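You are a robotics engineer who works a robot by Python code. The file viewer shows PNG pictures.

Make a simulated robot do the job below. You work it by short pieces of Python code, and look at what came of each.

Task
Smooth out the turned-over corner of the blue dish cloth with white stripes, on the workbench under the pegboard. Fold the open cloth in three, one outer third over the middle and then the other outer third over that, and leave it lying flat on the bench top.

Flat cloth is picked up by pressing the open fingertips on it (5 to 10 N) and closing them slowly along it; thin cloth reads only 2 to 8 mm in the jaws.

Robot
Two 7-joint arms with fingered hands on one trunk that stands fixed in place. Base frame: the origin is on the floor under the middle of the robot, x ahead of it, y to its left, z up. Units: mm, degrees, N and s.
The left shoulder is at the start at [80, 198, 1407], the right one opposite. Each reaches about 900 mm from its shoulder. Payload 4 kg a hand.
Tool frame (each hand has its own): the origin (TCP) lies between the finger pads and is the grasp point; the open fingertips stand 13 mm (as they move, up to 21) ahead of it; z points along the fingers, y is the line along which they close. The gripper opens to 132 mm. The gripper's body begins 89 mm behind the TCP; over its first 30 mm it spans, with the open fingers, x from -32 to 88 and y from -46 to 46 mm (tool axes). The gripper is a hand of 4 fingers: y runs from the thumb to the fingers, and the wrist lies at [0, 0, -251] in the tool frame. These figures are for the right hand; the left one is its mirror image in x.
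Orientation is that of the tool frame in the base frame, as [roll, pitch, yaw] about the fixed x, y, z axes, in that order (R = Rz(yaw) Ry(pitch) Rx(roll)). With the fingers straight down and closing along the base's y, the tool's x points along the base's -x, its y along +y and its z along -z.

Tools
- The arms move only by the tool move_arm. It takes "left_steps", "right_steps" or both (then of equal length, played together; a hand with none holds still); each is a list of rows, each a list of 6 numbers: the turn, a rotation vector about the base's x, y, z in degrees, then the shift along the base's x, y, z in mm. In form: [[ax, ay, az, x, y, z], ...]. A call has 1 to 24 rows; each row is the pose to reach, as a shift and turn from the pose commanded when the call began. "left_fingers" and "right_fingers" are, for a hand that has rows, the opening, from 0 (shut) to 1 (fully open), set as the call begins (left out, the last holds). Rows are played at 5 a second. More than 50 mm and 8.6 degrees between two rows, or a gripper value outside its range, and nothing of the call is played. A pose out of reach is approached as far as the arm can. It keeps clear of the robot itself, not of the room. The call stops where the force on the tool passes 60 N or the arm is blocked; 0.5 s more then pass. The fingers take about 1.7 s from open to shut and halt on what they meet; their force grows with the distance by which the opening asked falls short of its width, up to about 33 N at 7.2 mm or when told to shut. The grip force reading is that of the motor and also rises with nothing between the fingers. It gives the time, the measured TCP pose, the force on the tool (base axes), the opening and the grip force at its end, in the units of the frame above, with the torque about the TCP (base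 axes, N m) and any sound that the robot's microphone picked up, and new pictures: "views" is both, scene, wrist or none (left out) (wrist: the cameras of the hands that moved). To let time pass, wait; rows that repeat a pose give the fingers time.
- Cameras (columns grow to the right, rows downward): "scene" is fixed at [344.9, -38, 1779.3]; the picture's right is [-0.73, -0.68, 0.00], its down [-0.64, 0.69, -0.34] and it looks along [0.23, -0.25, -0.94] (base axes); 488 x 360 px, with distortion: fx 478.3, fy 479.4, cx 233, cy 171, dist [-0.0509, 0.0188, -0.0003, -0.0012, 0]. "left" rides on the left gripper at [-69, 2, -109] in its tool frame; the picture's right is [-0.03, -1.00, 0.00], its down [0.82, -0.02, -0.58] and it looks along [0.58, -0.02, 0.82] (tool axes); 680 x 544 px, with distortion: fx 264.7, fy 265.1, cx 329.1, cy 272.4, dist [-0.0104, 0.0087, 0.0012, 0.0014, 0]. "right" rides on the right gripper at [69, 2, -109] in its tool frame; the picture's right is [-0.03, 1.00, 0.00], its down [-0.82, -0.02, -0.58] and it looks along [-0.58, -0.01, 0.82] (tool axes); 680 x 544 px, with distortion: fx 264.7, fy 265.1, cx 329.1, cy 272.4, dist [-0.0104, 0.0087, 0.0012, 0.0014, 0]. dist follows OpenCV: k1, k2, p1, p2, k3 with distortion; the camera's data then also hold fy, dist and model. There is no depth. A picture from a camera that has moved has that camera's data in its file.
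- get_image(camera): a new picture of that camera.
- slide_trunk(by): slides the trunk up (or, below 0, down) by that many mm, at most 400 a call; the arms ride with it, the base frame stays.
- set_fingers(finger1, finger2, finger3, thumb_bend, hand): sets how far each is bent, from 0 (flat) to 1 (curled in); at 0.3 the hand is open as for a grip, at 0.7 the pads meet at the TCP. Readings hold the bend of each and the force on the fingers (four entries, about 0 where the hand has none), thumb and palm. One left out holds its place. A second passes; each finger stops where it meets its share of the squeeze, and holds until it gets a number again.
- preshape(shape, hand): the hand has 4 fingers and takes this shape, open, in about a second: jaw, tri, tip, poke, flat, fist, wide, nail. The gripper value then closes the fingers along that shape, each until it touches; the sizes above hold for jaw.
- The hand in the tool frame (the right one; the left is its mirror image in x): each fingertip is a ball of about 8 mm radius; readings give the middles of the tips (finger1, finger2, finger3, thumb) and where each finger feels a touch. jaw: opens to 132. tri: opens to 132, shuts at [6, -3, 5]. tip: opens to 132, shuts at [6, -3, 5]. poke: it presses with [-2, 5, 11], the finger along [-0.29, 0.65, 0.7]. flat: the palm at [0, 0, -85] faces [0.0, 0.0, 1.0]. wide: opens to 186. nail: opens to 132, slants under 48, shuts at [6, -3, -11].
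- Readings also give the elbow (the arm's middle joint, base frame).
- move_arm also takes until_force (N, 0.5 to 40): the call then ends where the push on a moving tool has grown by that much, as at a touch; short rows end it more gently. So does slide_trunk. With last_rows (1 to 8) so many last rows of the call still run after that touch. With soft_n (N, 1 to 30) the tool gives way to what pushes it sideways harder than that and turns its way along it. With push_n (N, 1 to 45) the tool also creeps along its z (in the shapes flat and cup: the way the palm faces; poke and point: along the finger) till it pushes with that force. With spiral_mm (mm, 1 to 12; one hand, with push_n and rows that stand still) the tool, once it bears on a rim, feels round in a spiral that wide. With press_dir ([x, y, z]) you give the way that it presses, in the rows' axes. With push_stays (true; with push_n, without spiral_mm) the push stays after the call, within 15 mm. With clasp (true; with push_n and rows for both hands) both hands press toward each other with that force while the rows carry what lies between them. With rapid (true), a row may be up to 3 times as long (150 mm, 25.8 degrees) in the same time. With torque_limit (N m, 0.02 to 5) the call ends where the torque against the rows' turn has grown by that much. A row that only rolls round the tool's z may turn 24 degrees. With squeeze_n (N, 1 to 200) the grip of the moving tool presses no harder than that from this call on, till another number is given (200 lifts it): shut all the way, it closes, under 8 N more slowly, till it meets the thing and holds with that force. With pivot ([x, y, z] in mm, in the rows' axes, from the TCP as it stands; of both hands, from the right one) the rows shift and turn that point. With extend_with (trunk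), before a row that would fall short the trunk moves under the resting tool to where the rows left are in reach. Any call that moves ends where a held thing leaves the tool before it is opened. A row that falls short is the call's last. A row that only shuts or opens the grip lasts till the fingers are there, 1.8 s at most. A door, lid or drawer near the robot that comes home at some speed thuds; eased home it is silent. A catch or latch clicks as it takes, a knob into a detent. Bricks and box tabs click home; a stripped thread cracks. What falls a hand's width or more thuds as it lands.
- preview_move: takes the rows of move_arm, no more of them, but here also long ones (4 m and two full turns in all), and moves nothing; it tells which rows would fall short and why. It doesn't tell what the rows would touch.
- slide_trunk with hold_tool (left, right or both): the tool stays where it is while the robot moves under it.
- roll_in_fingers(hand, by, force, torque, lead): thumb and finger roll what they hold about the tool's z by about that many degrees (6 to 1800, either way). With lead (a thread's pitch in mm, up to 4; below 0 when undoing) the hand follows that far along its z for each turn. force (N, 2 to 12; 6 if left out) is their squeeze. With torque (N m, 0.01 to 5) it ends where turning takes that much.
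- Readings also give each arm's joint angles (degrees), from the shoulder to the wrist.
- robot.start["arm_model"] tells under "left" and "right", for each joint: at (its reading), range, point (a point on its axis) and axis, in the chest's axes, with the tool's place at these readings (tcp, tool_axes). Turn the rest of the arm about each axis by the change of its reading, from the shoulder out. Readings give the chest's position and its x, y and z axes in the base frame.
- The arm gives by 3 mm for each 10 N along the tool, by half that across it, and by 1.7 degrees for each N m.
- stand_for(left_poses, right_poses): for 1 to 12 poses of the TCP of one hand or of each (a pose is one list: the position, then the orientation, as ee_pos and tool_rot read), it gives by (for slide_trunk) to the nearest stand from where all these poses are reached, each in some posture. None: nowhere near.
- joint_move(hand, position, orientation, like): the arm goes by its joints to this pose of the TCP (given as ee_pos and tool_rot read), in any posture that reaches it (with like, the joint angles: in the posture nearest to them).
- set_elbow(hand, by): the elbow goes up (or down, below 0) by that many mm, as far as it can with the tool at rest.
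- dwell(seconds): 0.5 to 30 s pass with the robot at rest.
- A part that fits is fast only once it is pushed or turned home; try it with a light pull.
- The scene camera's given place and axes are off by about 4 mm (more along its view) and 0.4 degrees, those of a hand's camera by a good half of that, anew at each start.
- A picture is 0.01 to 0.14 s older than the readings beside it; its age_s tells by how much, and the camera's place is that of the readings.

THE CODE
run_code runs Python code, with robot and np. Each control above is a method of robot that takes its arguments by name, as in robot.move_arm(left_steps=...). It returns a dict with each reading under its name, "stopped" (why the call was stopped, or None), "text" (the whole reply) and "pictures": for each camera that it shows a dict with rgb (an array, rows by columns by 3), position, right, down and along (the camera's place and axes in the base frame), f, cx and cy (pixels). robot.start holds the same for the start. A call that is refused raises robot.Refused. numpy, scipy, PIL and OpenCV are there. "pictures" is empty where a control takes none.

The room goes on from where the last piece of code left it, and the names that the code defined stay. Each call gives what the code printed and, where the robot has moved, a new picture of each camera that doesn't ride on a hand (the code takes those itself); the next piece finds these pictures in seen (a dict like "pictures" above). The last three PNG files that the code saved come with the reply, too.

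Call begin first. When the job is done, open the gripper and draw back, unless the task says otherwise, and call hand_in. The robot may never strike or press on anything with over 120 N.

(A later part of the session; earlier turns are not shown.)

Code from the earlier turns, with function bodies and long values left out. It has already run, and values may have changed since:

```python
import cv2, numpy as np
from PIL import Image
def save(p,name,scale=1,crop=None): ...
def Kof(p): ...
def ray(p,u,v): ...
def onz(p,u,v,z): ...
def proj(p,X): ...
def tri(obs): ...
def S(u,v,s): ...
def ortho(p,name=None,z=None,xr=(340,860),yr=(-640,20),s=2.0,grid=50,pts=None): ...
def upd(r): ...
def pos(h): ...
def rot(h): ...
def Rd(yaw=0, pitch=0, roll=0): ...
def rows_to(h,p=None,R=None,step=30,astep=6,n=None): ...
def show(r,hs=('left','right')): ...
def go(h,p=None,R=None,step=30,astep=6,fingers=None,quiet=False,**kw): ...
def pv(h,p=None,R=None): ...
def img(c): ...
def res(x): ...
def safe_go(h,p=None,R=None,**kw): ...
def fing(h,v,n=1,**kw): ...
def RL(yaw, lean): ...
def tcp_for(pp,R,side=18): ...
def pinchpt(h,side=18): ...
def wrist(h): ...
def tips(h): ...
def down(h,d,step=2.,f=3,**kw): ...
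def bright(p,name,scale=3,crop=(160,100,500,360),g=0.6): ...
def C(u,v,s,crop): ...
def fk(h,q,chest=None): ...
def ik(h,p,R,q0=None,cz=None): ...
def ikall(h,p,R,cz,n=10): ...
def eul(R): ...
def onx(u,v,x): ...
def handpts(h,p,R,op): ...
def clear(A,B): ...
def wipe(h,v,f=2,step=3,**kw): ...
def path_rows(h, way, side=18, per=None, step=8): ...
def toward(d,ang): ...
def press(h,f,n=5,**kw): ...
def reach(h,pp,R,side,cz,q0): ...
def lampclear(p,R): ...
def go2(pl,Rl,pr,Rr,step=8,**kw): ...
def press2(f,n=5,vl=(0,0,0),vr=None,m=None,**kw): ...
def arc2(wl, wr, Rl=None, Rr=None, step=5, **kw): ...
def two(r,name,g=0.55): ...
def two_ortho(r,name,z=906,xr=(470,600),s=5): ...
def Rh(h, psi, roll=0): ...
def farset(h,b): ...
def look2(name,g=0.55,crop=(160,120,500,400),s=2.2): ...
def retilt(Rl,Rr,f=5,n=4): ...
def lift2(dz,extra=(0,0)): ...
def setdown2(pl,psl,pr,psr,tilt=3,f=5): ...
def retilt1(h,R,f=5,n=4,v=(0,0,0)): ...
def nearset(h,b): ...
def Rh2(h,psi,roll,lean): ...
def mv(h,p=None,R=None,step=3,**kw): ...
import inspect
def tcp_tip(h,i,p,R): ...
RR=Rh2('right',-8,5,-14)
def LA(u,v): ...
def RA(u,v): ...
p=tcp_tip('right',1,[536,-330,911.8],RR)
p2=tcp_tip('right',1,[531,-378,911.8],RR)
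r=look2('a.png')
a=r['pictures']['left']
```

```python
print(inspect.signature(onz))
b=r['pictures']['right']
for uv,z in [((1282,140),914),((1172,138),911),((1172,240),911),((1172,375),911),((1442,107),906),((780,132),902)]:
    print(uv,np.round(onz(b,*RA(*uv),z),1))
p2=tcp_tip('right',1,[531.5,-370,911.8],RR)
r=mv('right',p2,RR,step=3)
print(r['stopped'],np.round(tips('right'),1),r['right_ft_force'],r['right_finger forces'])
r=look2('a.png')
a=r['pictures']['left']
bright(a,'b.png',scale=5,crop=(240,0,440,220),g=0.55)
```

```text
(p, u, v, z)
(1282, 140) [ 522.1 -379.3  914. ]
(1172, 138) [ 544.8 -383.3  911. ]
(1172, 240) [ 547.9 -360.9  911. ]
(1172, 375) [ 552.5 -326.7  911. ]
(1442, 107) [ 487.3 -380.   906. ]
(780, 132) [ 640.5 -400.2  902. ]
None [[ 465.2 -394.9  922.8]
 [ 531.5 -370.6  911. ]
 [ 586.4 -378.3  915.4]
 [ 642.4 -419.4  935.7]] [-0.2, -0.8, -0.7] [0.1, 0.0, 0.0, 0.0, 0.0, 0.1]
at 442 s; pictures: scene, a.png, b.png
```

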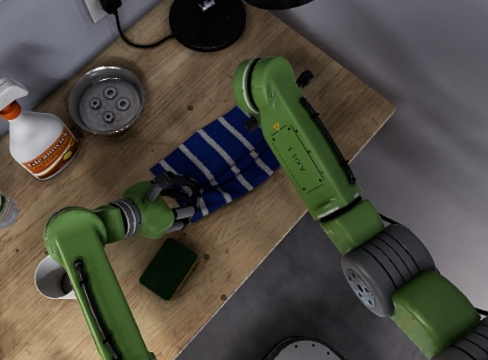

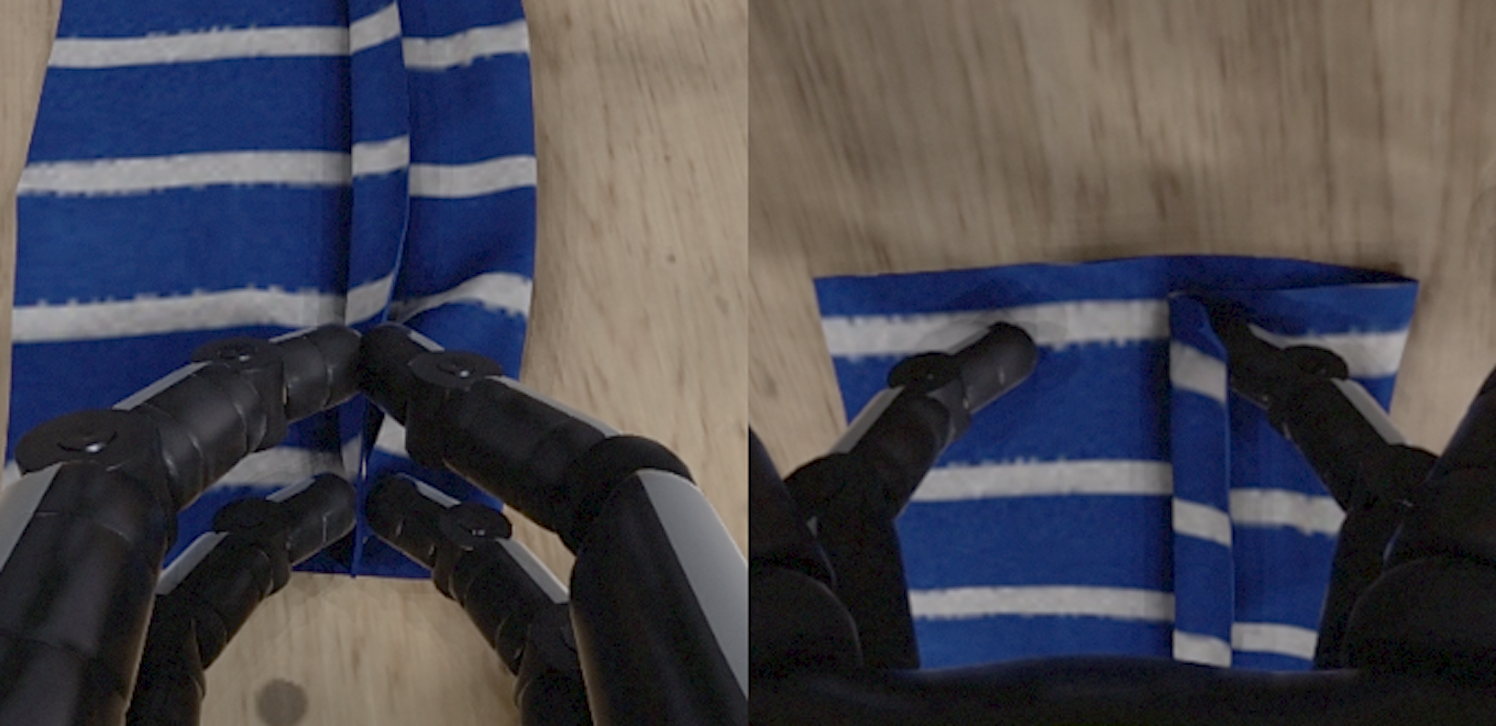

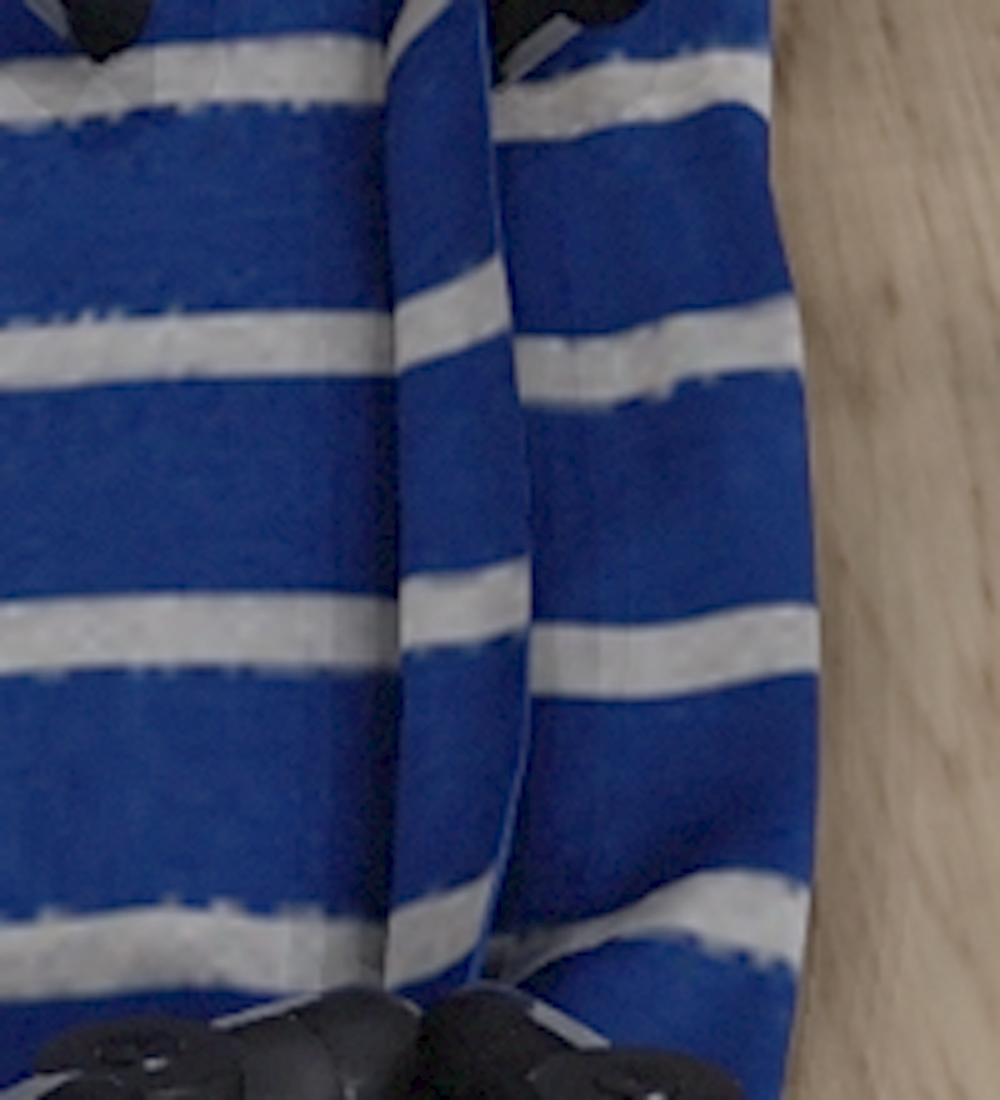

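```python
RR=Rh2('right',-8,2,-14)
for op,tp in [(0.22,[533.5,-370,913]),(0.14,[535,-370,915]),(0.07,[536.5,-370,917.5]),(0.0,[538,-370.5,919.5])]:
    loc=np.array([-18,8+66*op+(0.7 if op==0 else 0),5])
    p=np.array(tp)-RR.apply(loc)
    rows=rows_to('right',p,RR,n=2); rows=list(rows)+[rows[-1]]*(2 if op else 6)
    r=upd(robot.move_arm(right_steps=rows,right_fingers=op,squeeze_n=5))
    print(op,r['stopped'],np.round(tips('right')[1:3],1).tolist(),r['right_gripper_width'],r['right_finger forces'])
r=look2('a.png')
a=r['pictures']['left']
bright(a,'b.png',scale=5,crop=(240,0,440,220),g=0.55)
```

```text
0.22 None [[532.2, -369.0, 912.5], [577.7, -375.2, 914.0]] 47.1 [0.0, 0.0, 0.0, 0.0, 0.0, 0.0]
0.14 None [[539.3, -369.1, 918.2], [567.0, -373.3, 918.5]] 18.0 [0.1, 0.0, 0.1, 0.0, 0.0, 0.0]
0.07 None [[534.6, -370.8, 916.0], [560.3, -374.8, 916.5]] 7.5 [0.0, 0.0, 0.0, 0.0, 0.1, 0.0]
0.0 None [[540.2, -371.5, 916.5], [555.7, -373.8, 917.9]] 0.2 [0.0, 0.0, 0.0, 0.0, 0.0, 0.1]
at 450 s; pictures: scene, a.png, b.png
```

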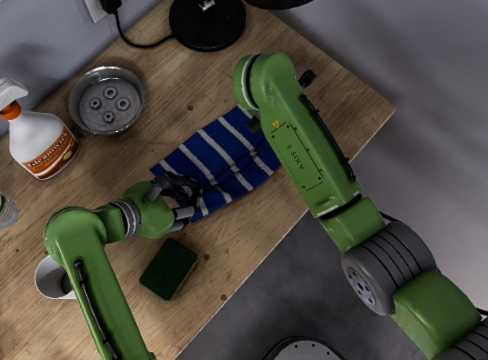

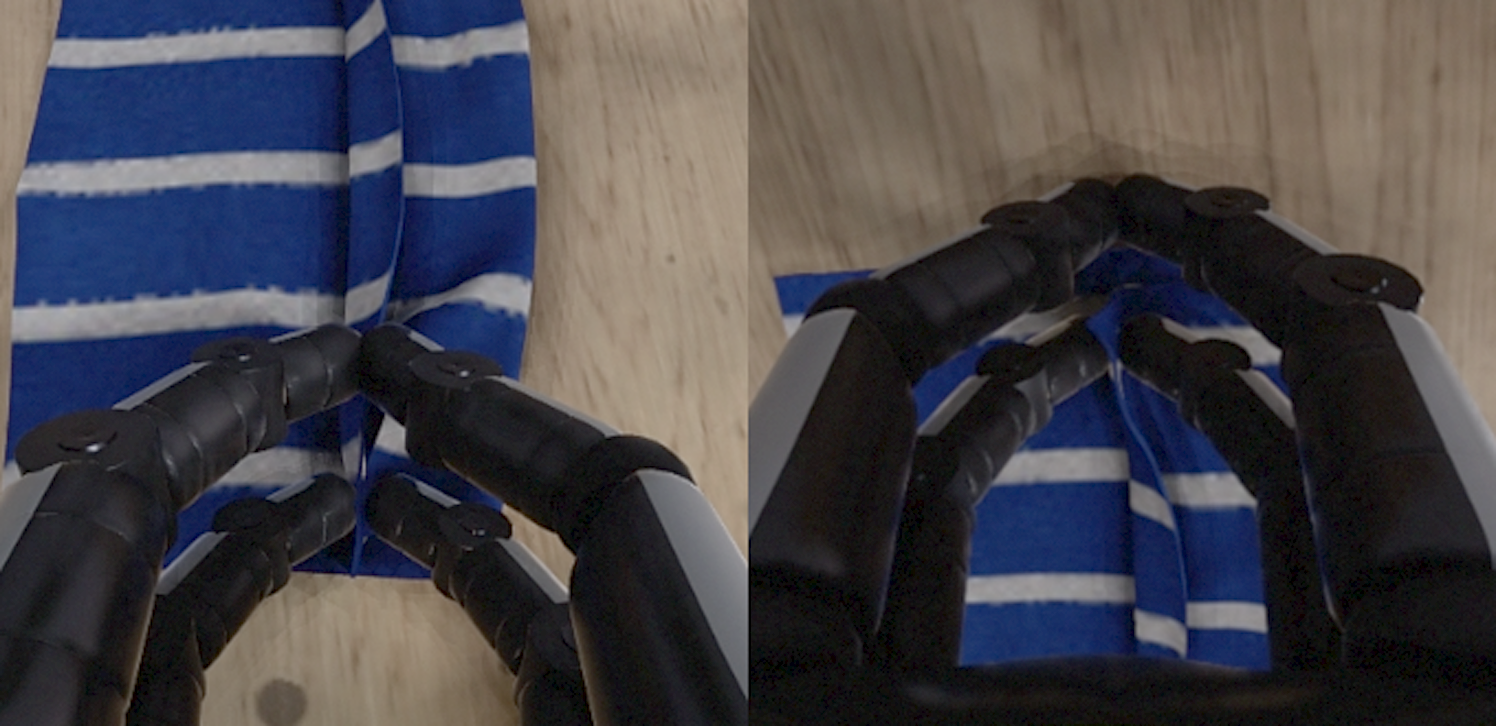

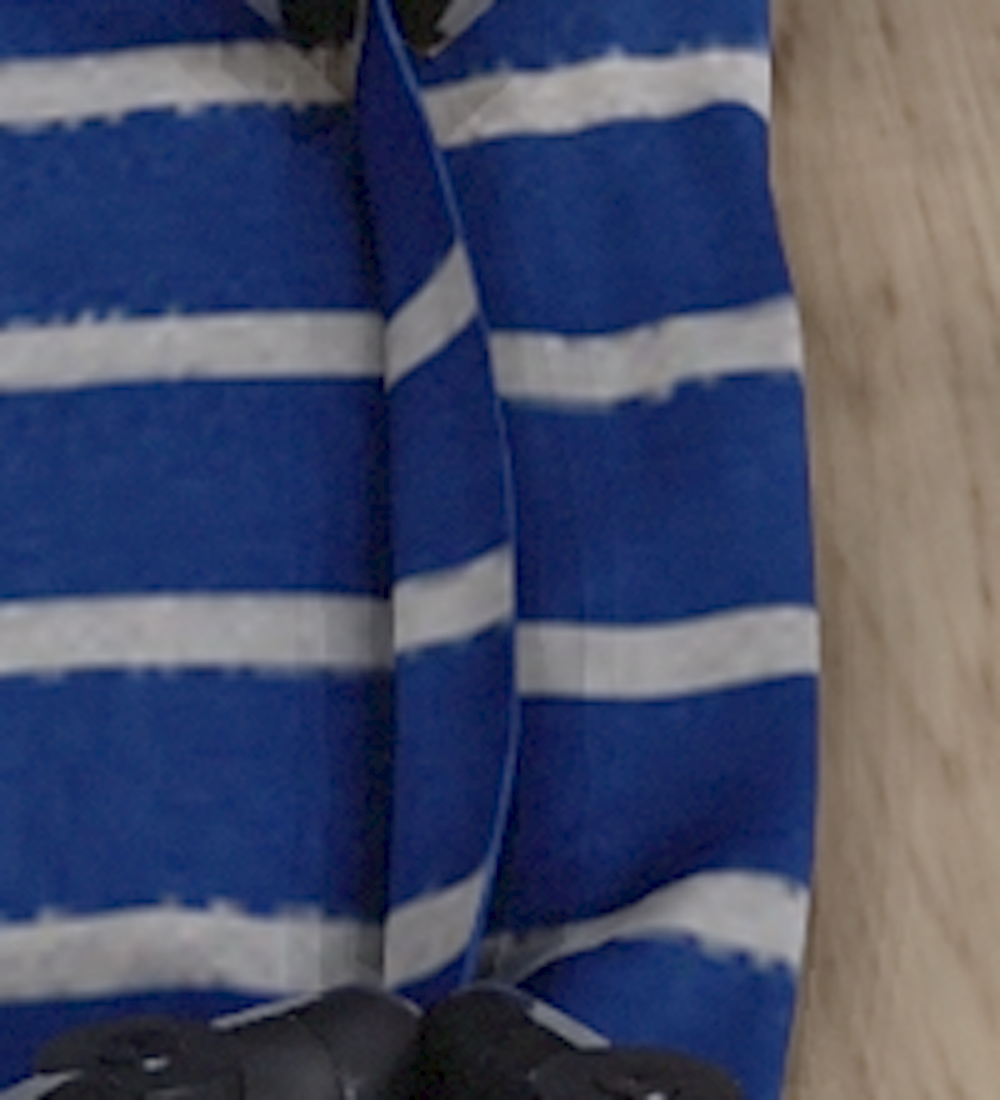

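```python
print(pinchpt('left'),pinchpt('right',-18))
pp=pinchpt('right',-18)
r=mv('right',tcp_for(pp+[3,-5,12],RR,-18),RR,step=2)
print(pinchpt('right',-18),r['right_ft_force'],r['right_gripper_width'],r['left_ft_force'])
r=look2('a.png')
a=r['pictures']['left']
bright(a,'b.png',scale=5,crop=(240,0,440,220),g=0.55)
```

```text
[ 570.5498421  -161.07056241  930.30978886] [ 547.25692563 -372.1132804   919.72498125]
[ 550.49108077 -375.59938548  930.84049573] [-0.5, -1.2, -0.2] 0.2 [-0.3, 0.3, -0.9]
at 455 s; pictures: scene, a.png, b.png
```

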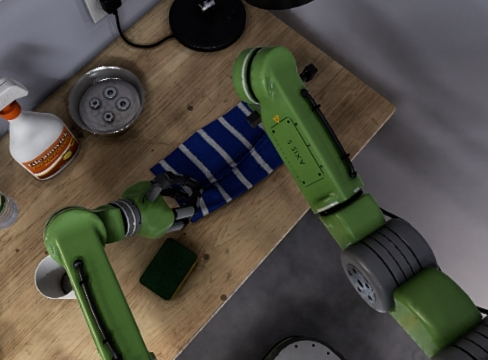

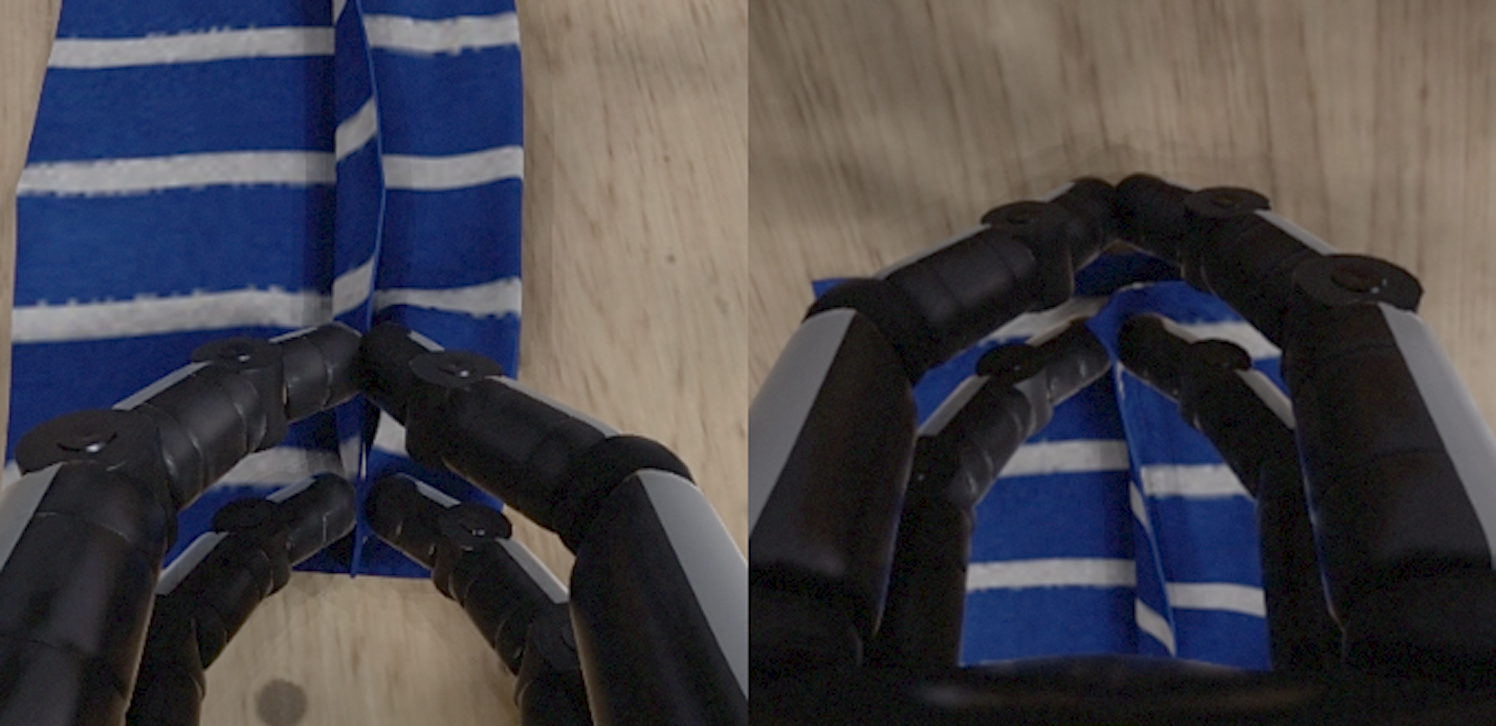

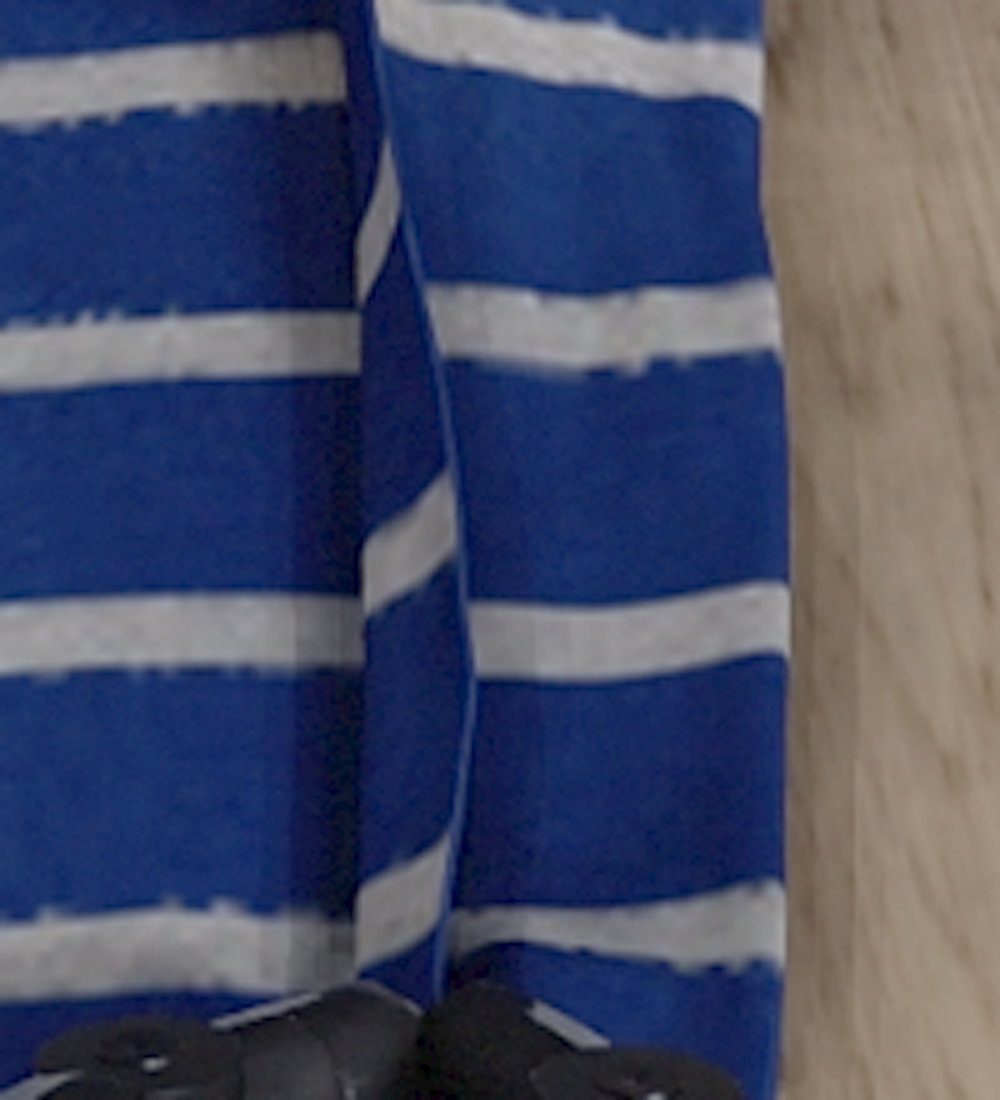

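```python
RLs=rot('left')
RLs=Rh2('left',-10,0,46)
def both(ppl,ppr,Rl,Rr,step=4,**kw):
    for k in range(3):
        r=go2(tcp_for(ppl,Rl,18),Rl,tcp_for(ppr,Rr,-18),Rr,step=step,**kw)
        if not (r['stopped'] and 'held thing' in r['stopped']): break
        print('retry:',r['stopped'])
    print(r['stopped'],np.round(pinchpt('left'),1),np.round(pinchpt('right',-18),1),r['left_ft_force'],r['right_ft_force'],r['left_gripper_width'],r['right_gripper_width'])
    return r
print(lampclear(tcp_for([522,-379,962],RR,-18),RR))
r=both([548,-160,960],[522,-379,962],RLs,RR)
r=look2('a.png')
a=r['pictures']['left']
bright(a,'b.png',scale=3,crop=(200,0,500,360),g=0.55)
```

```text
37
None [ 547.7 -158.9  961.1] [ 521.9 -381.5  963.6] [-0.2, -1.6, -0.6] [0.6, 1.3, 0.2] 0.0 0.2
at 460 s; pictures: scene, a.png, b.png
```

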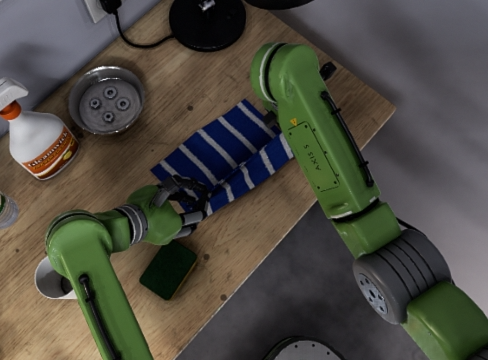

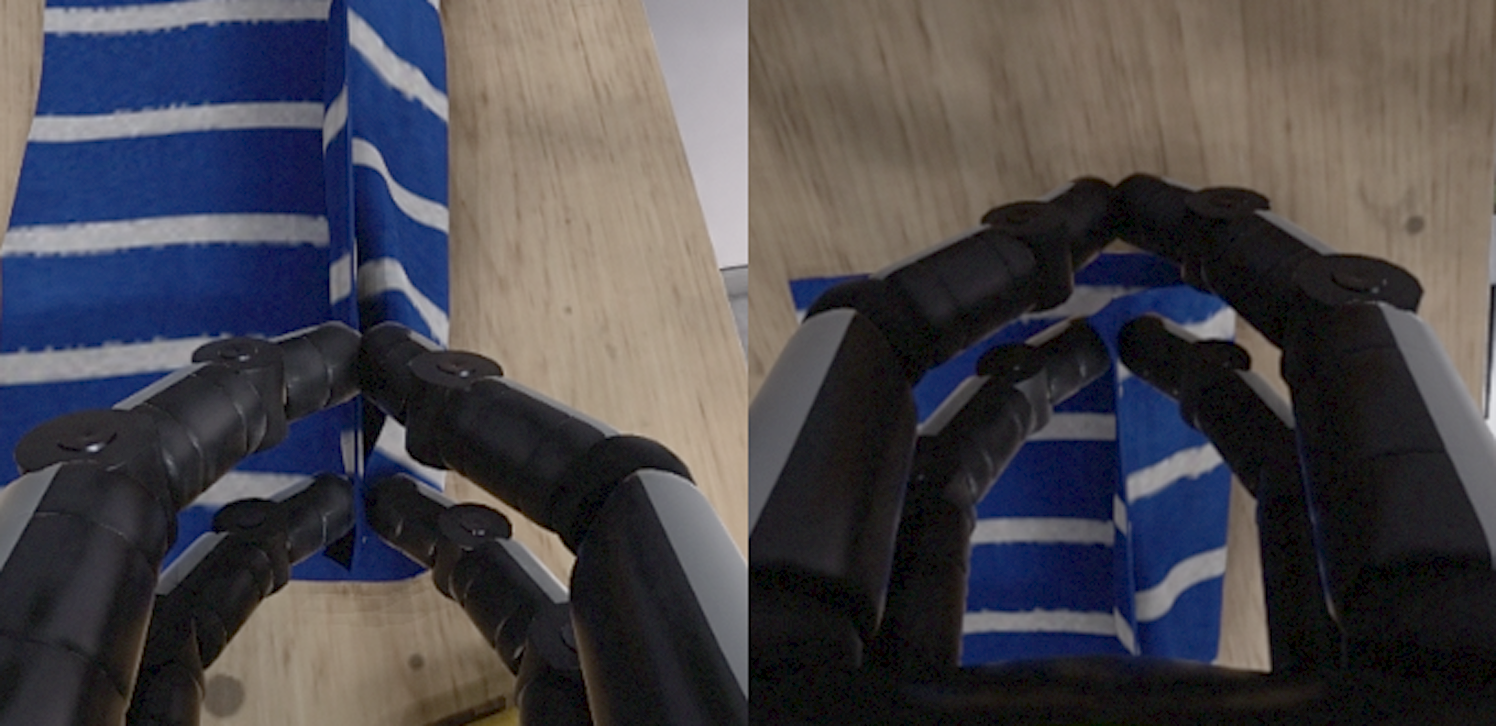

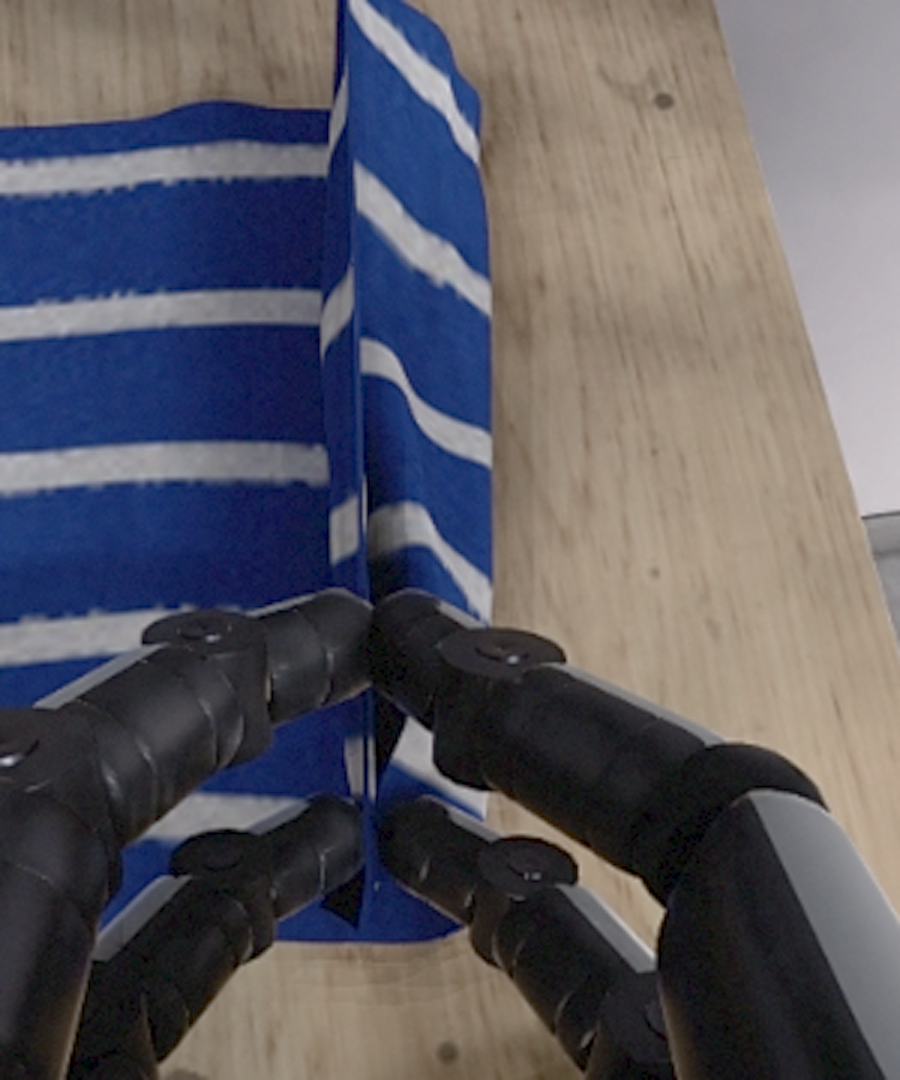

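```python
ims=[img('left')['rgb'].astype(float) for k in range(4)]
m=np.mean(ims,0)
im=cv2.resize(m[150:330,270:400],None,fx=6,fy=6,interpolation=cv2.INTER_CUBIC)
Image.fromarray((255*(np.clip(im,0,255)/255.)**0.45).astype(np.uint8)).save('a.png')
ims=[img('scene')['rgb'].astype(float) for k in range(4)]
m=np.mean(ims,0)
im=cv2.resize(m[90:250,140:310],None,fx=6,fy=6,interpolation=cv2.INTER_CUBIC)
Image.fromarray((255*(np.clip(im,0,255)/255.)**0.5).astype(np.uint8)).save('b.png')
ims=[img('right')['rgb'].astype(float) for k in range(4)]
m=np.mean(ims,0)
im=cv2.resize(m[220:430,250:410],None,fx=5,fy=5,interpolation=cv2.INTER_CUBIC)
Image.fromarray((255*(np.clip(im,0,255)/255.)**0.45).astype(np.uint8)).save('c.png')
```

```text
at 467 s; pictures: a.png, b.png, c.png
```

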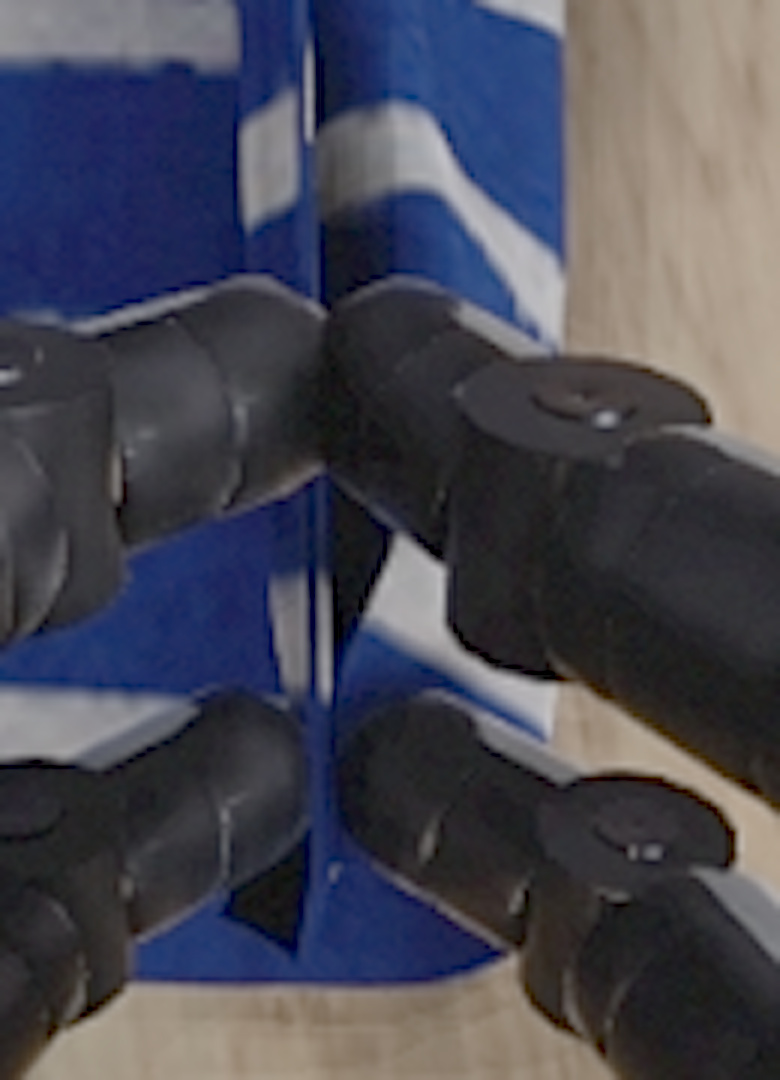

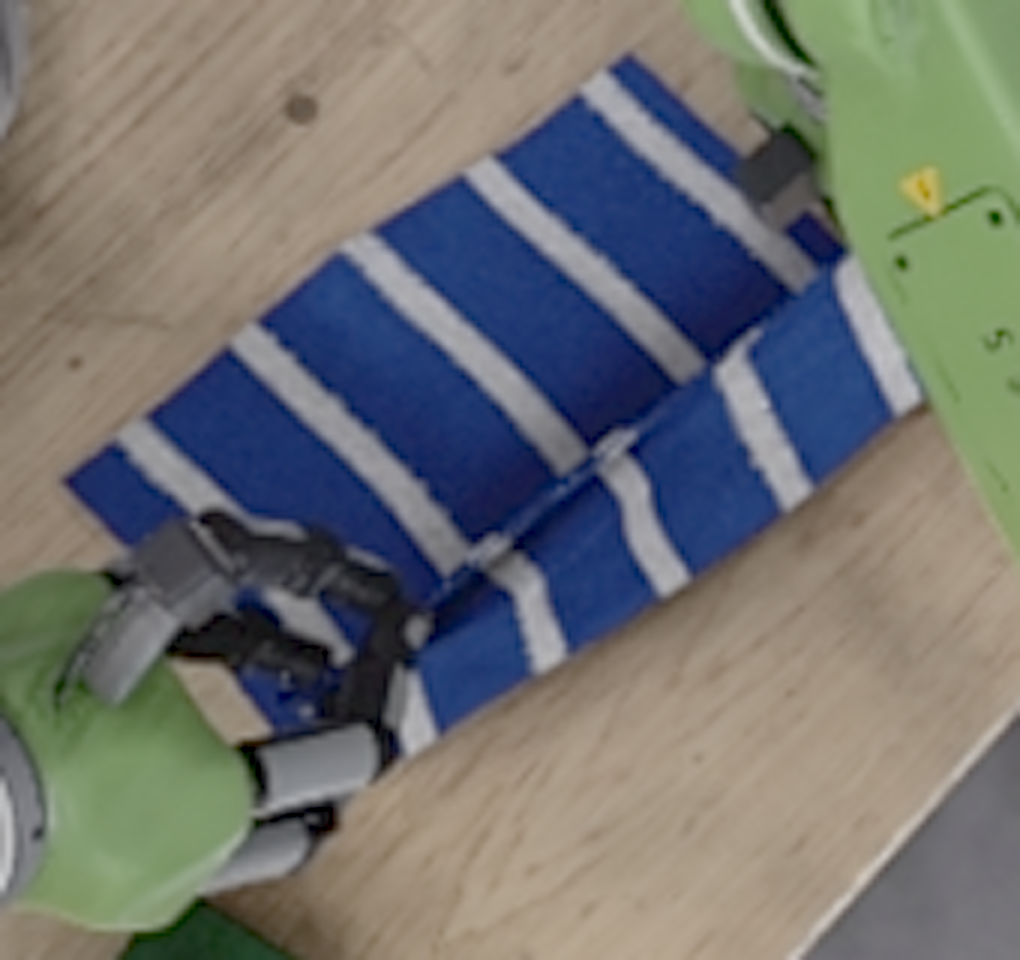

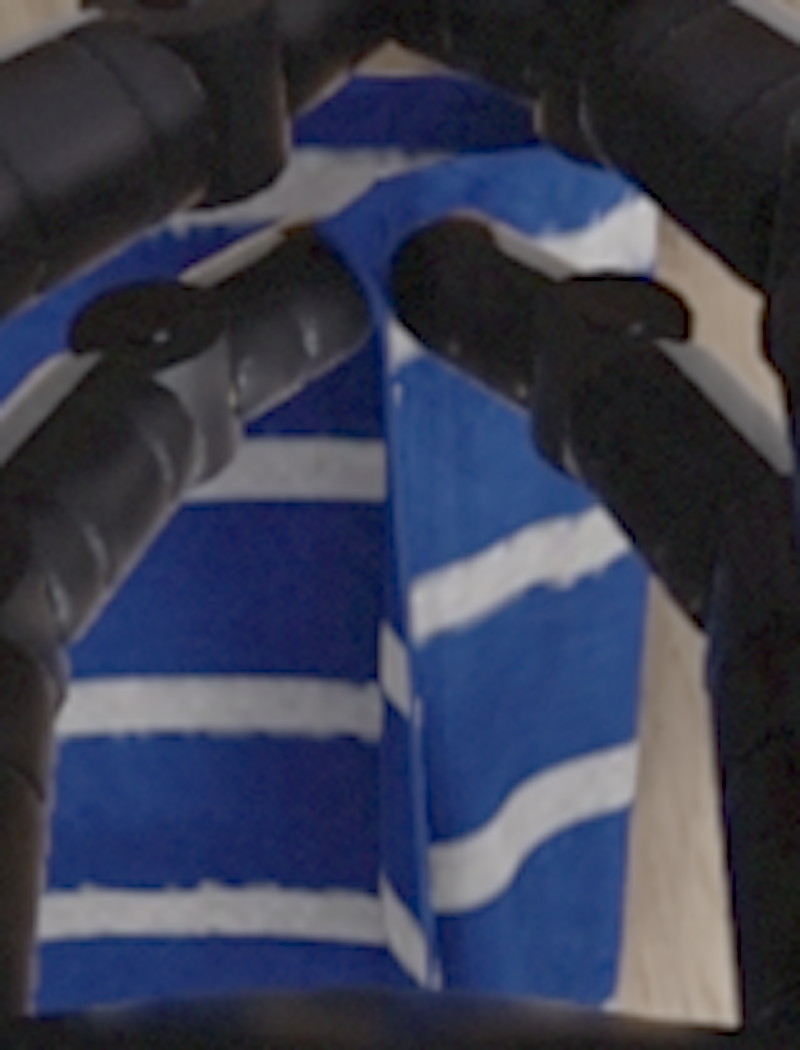

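```python
def spongeclear(h,p,R,op):
    P=handpts(h,np.array(p,float),R,op);lo=np.array([468,-105,900]);hi=np.array([548,2,936])
    d=np.linalg.norm(np.maximum(0,np.maximum(lo-P[:,:3],P[:,:3]-hi)),axis=1)-P[:,3]
    return round(float(d.min()),1)
W=[([515,-158,966],[487,-381,971]),([480,-157,953],[450,-381,957]),([455,-156,935],[424,-380,937])]
for l,rr in W:
    print(spongeclear('left',tcp_for(l,RLs,18),RLs,0))
print(robot.preview_move(left_steps=rows_to('left',tcp_for(W[-1][0],RLs,18),RLs,n=8),right_steps=rows_to('right',tcp_for(W[-1][1],RR,-18),RR,n=8))['text'][:300])
for l,rr in W: r=both(l,rr,RLs,RR,step=5)
r=look2('a.png')
c=img('scene');bright(c,'b.png',scale=5,crop=(140,90,340,290),g=0.55)
```

```text
42.2
34.4
26.1
every row is in reach
left fingertips at the last pose, as now bent (base frame): [[457.0, -183.0, 959.0], [464.0, -159.0, 933.0], [447.0, -156.0, 933.0], [446.0, -182.0, 960.0]]
right fingertips at the last pose, as now bent (base frame): [[413.0, -413.0, 943.0], [417.0, -378.0, 934.0], [432.0, -38
None [ 514.4 -158.1  963.9] [ 486.2 -379.7  972.3] [-0.7, -2.4, -0.3] [-0.3, 2.2, 0.3] 0.0 0.2
None [ 479.7 -156.8  953.1] [ 451.5 -381.1  956.9] [-0.6, -3.5, -0.2] [0.1, 3.6, 0.7] 0.0 0.2
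None [ 455.4 -157.3  935.5] [ 422.8 -380.3  935.9] [-0.4, -1.9, -0.6] [0.4, 3.2, -0.1] 0.0 0.2
at 477 s; pictures: scene, a.png, b.png
```

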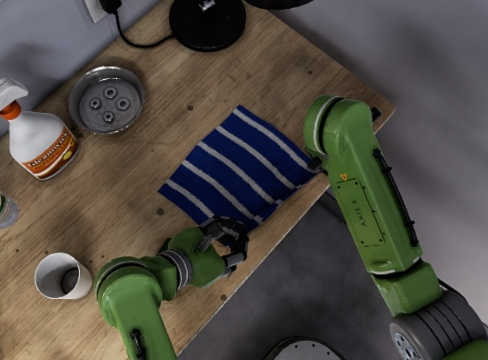

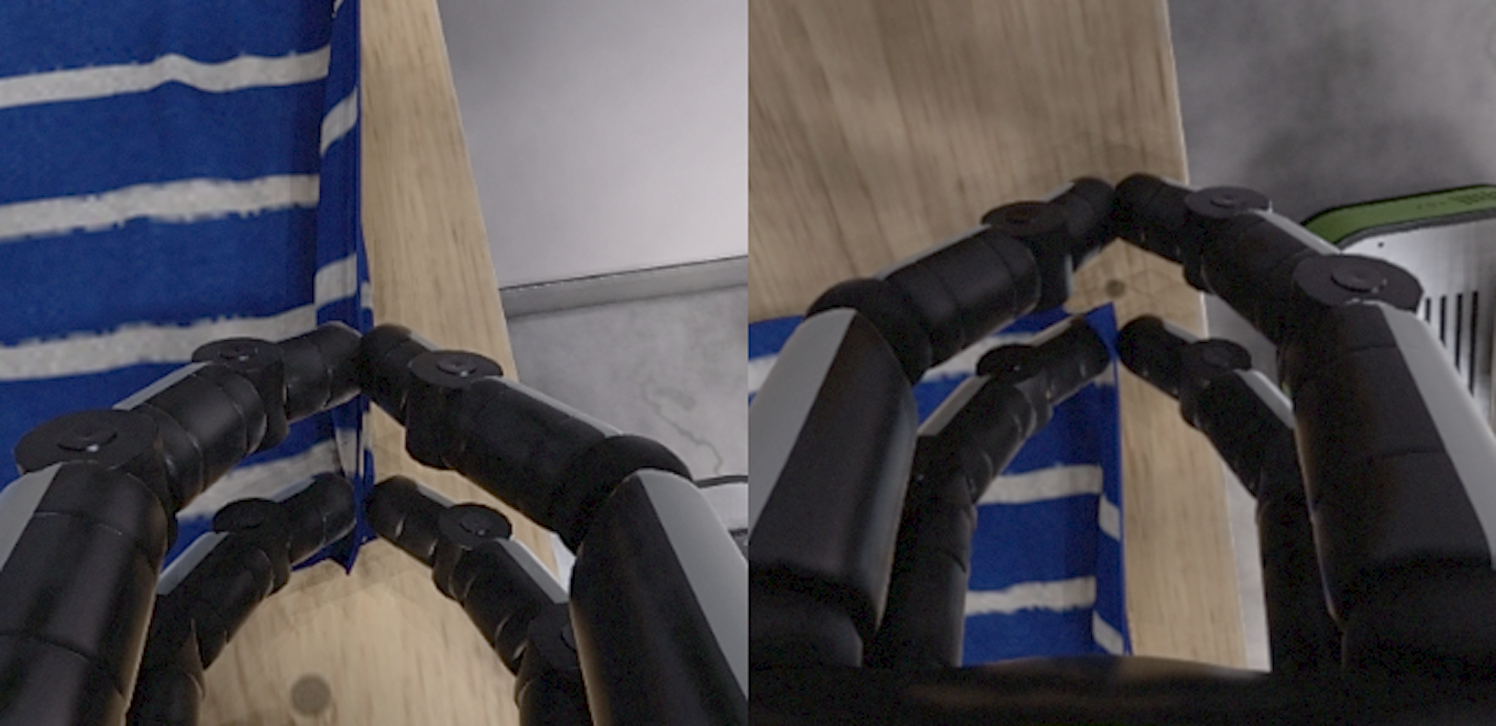

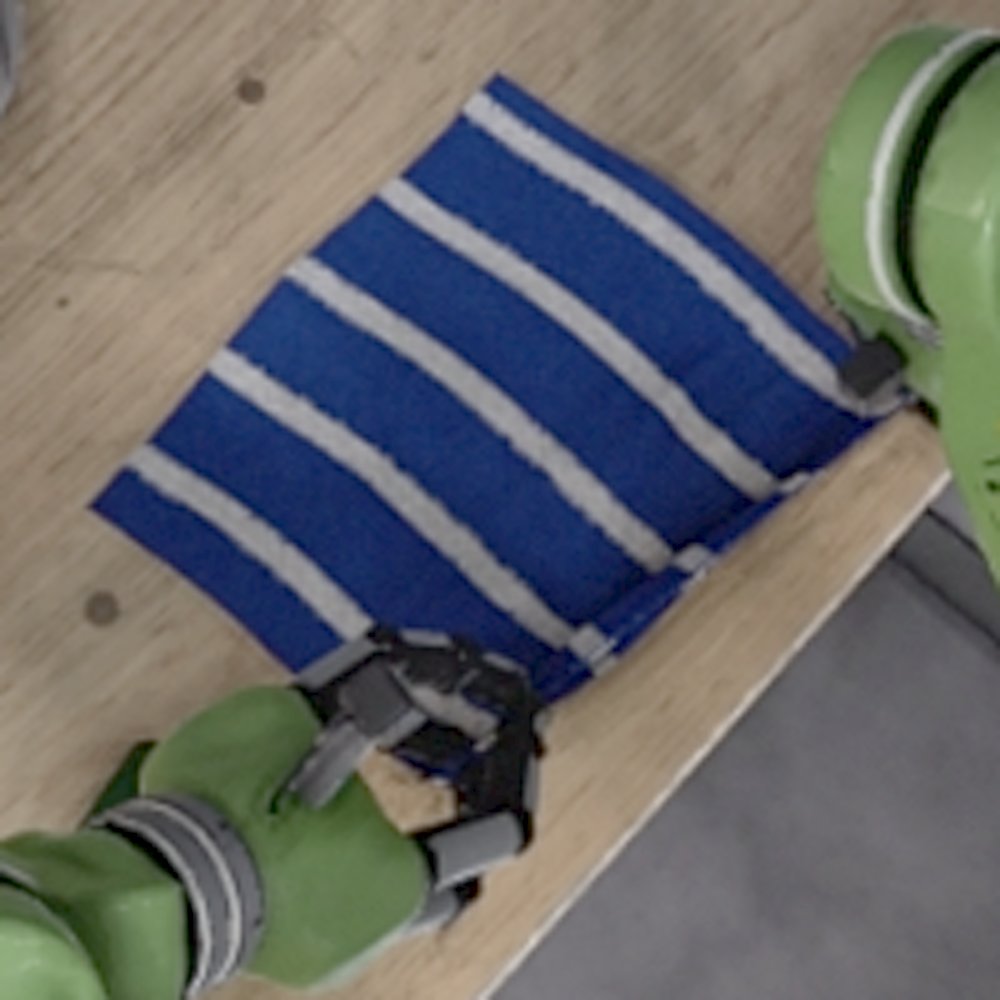

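```python
r=both([432,-160,930],[412,-379,932],RLs,RR,step=4)
print(spongeclear('left',tcp_for([425,-160,919],RLs,18),RLs,0.3))
r=both([424,-161,920],[408,-378,924],RLs,RR,step=3)
r=fing('left',0.2,n=5)
print(np.round(tips('left'),1))
r=look2('a.png')
r2=mv('left',pos('left')+[0,10,25],RLs,step=5)
r=look2('b.png')
c=img('scene');bright(c,'c.png',scale=5,crop=(140,90,340,290),g=0.55)
```

```text
None [ 431.5 -158.5  930.9] [ 413.2 -379.   931.8] [-0.4, -0.3, 0.5] [1.0, -0.2, 0.0] 0.0 0.2
19.1
None [ 425.2 -160.7  918.3] [ 406.2 -377.5  923.9] [0.3, -0.4, -0.9] [-0.5, 0.3, 0.0] 0.0 0.2
[[ 442.  -188.5  945. ]
 [ 445.6 -164.3  918.9]
 [ 403.  -156.7  918.6]
 [ 400.4 -181.7  945.7]]
at 489 s; pictures: scene, a.png, b.png, c.png
```

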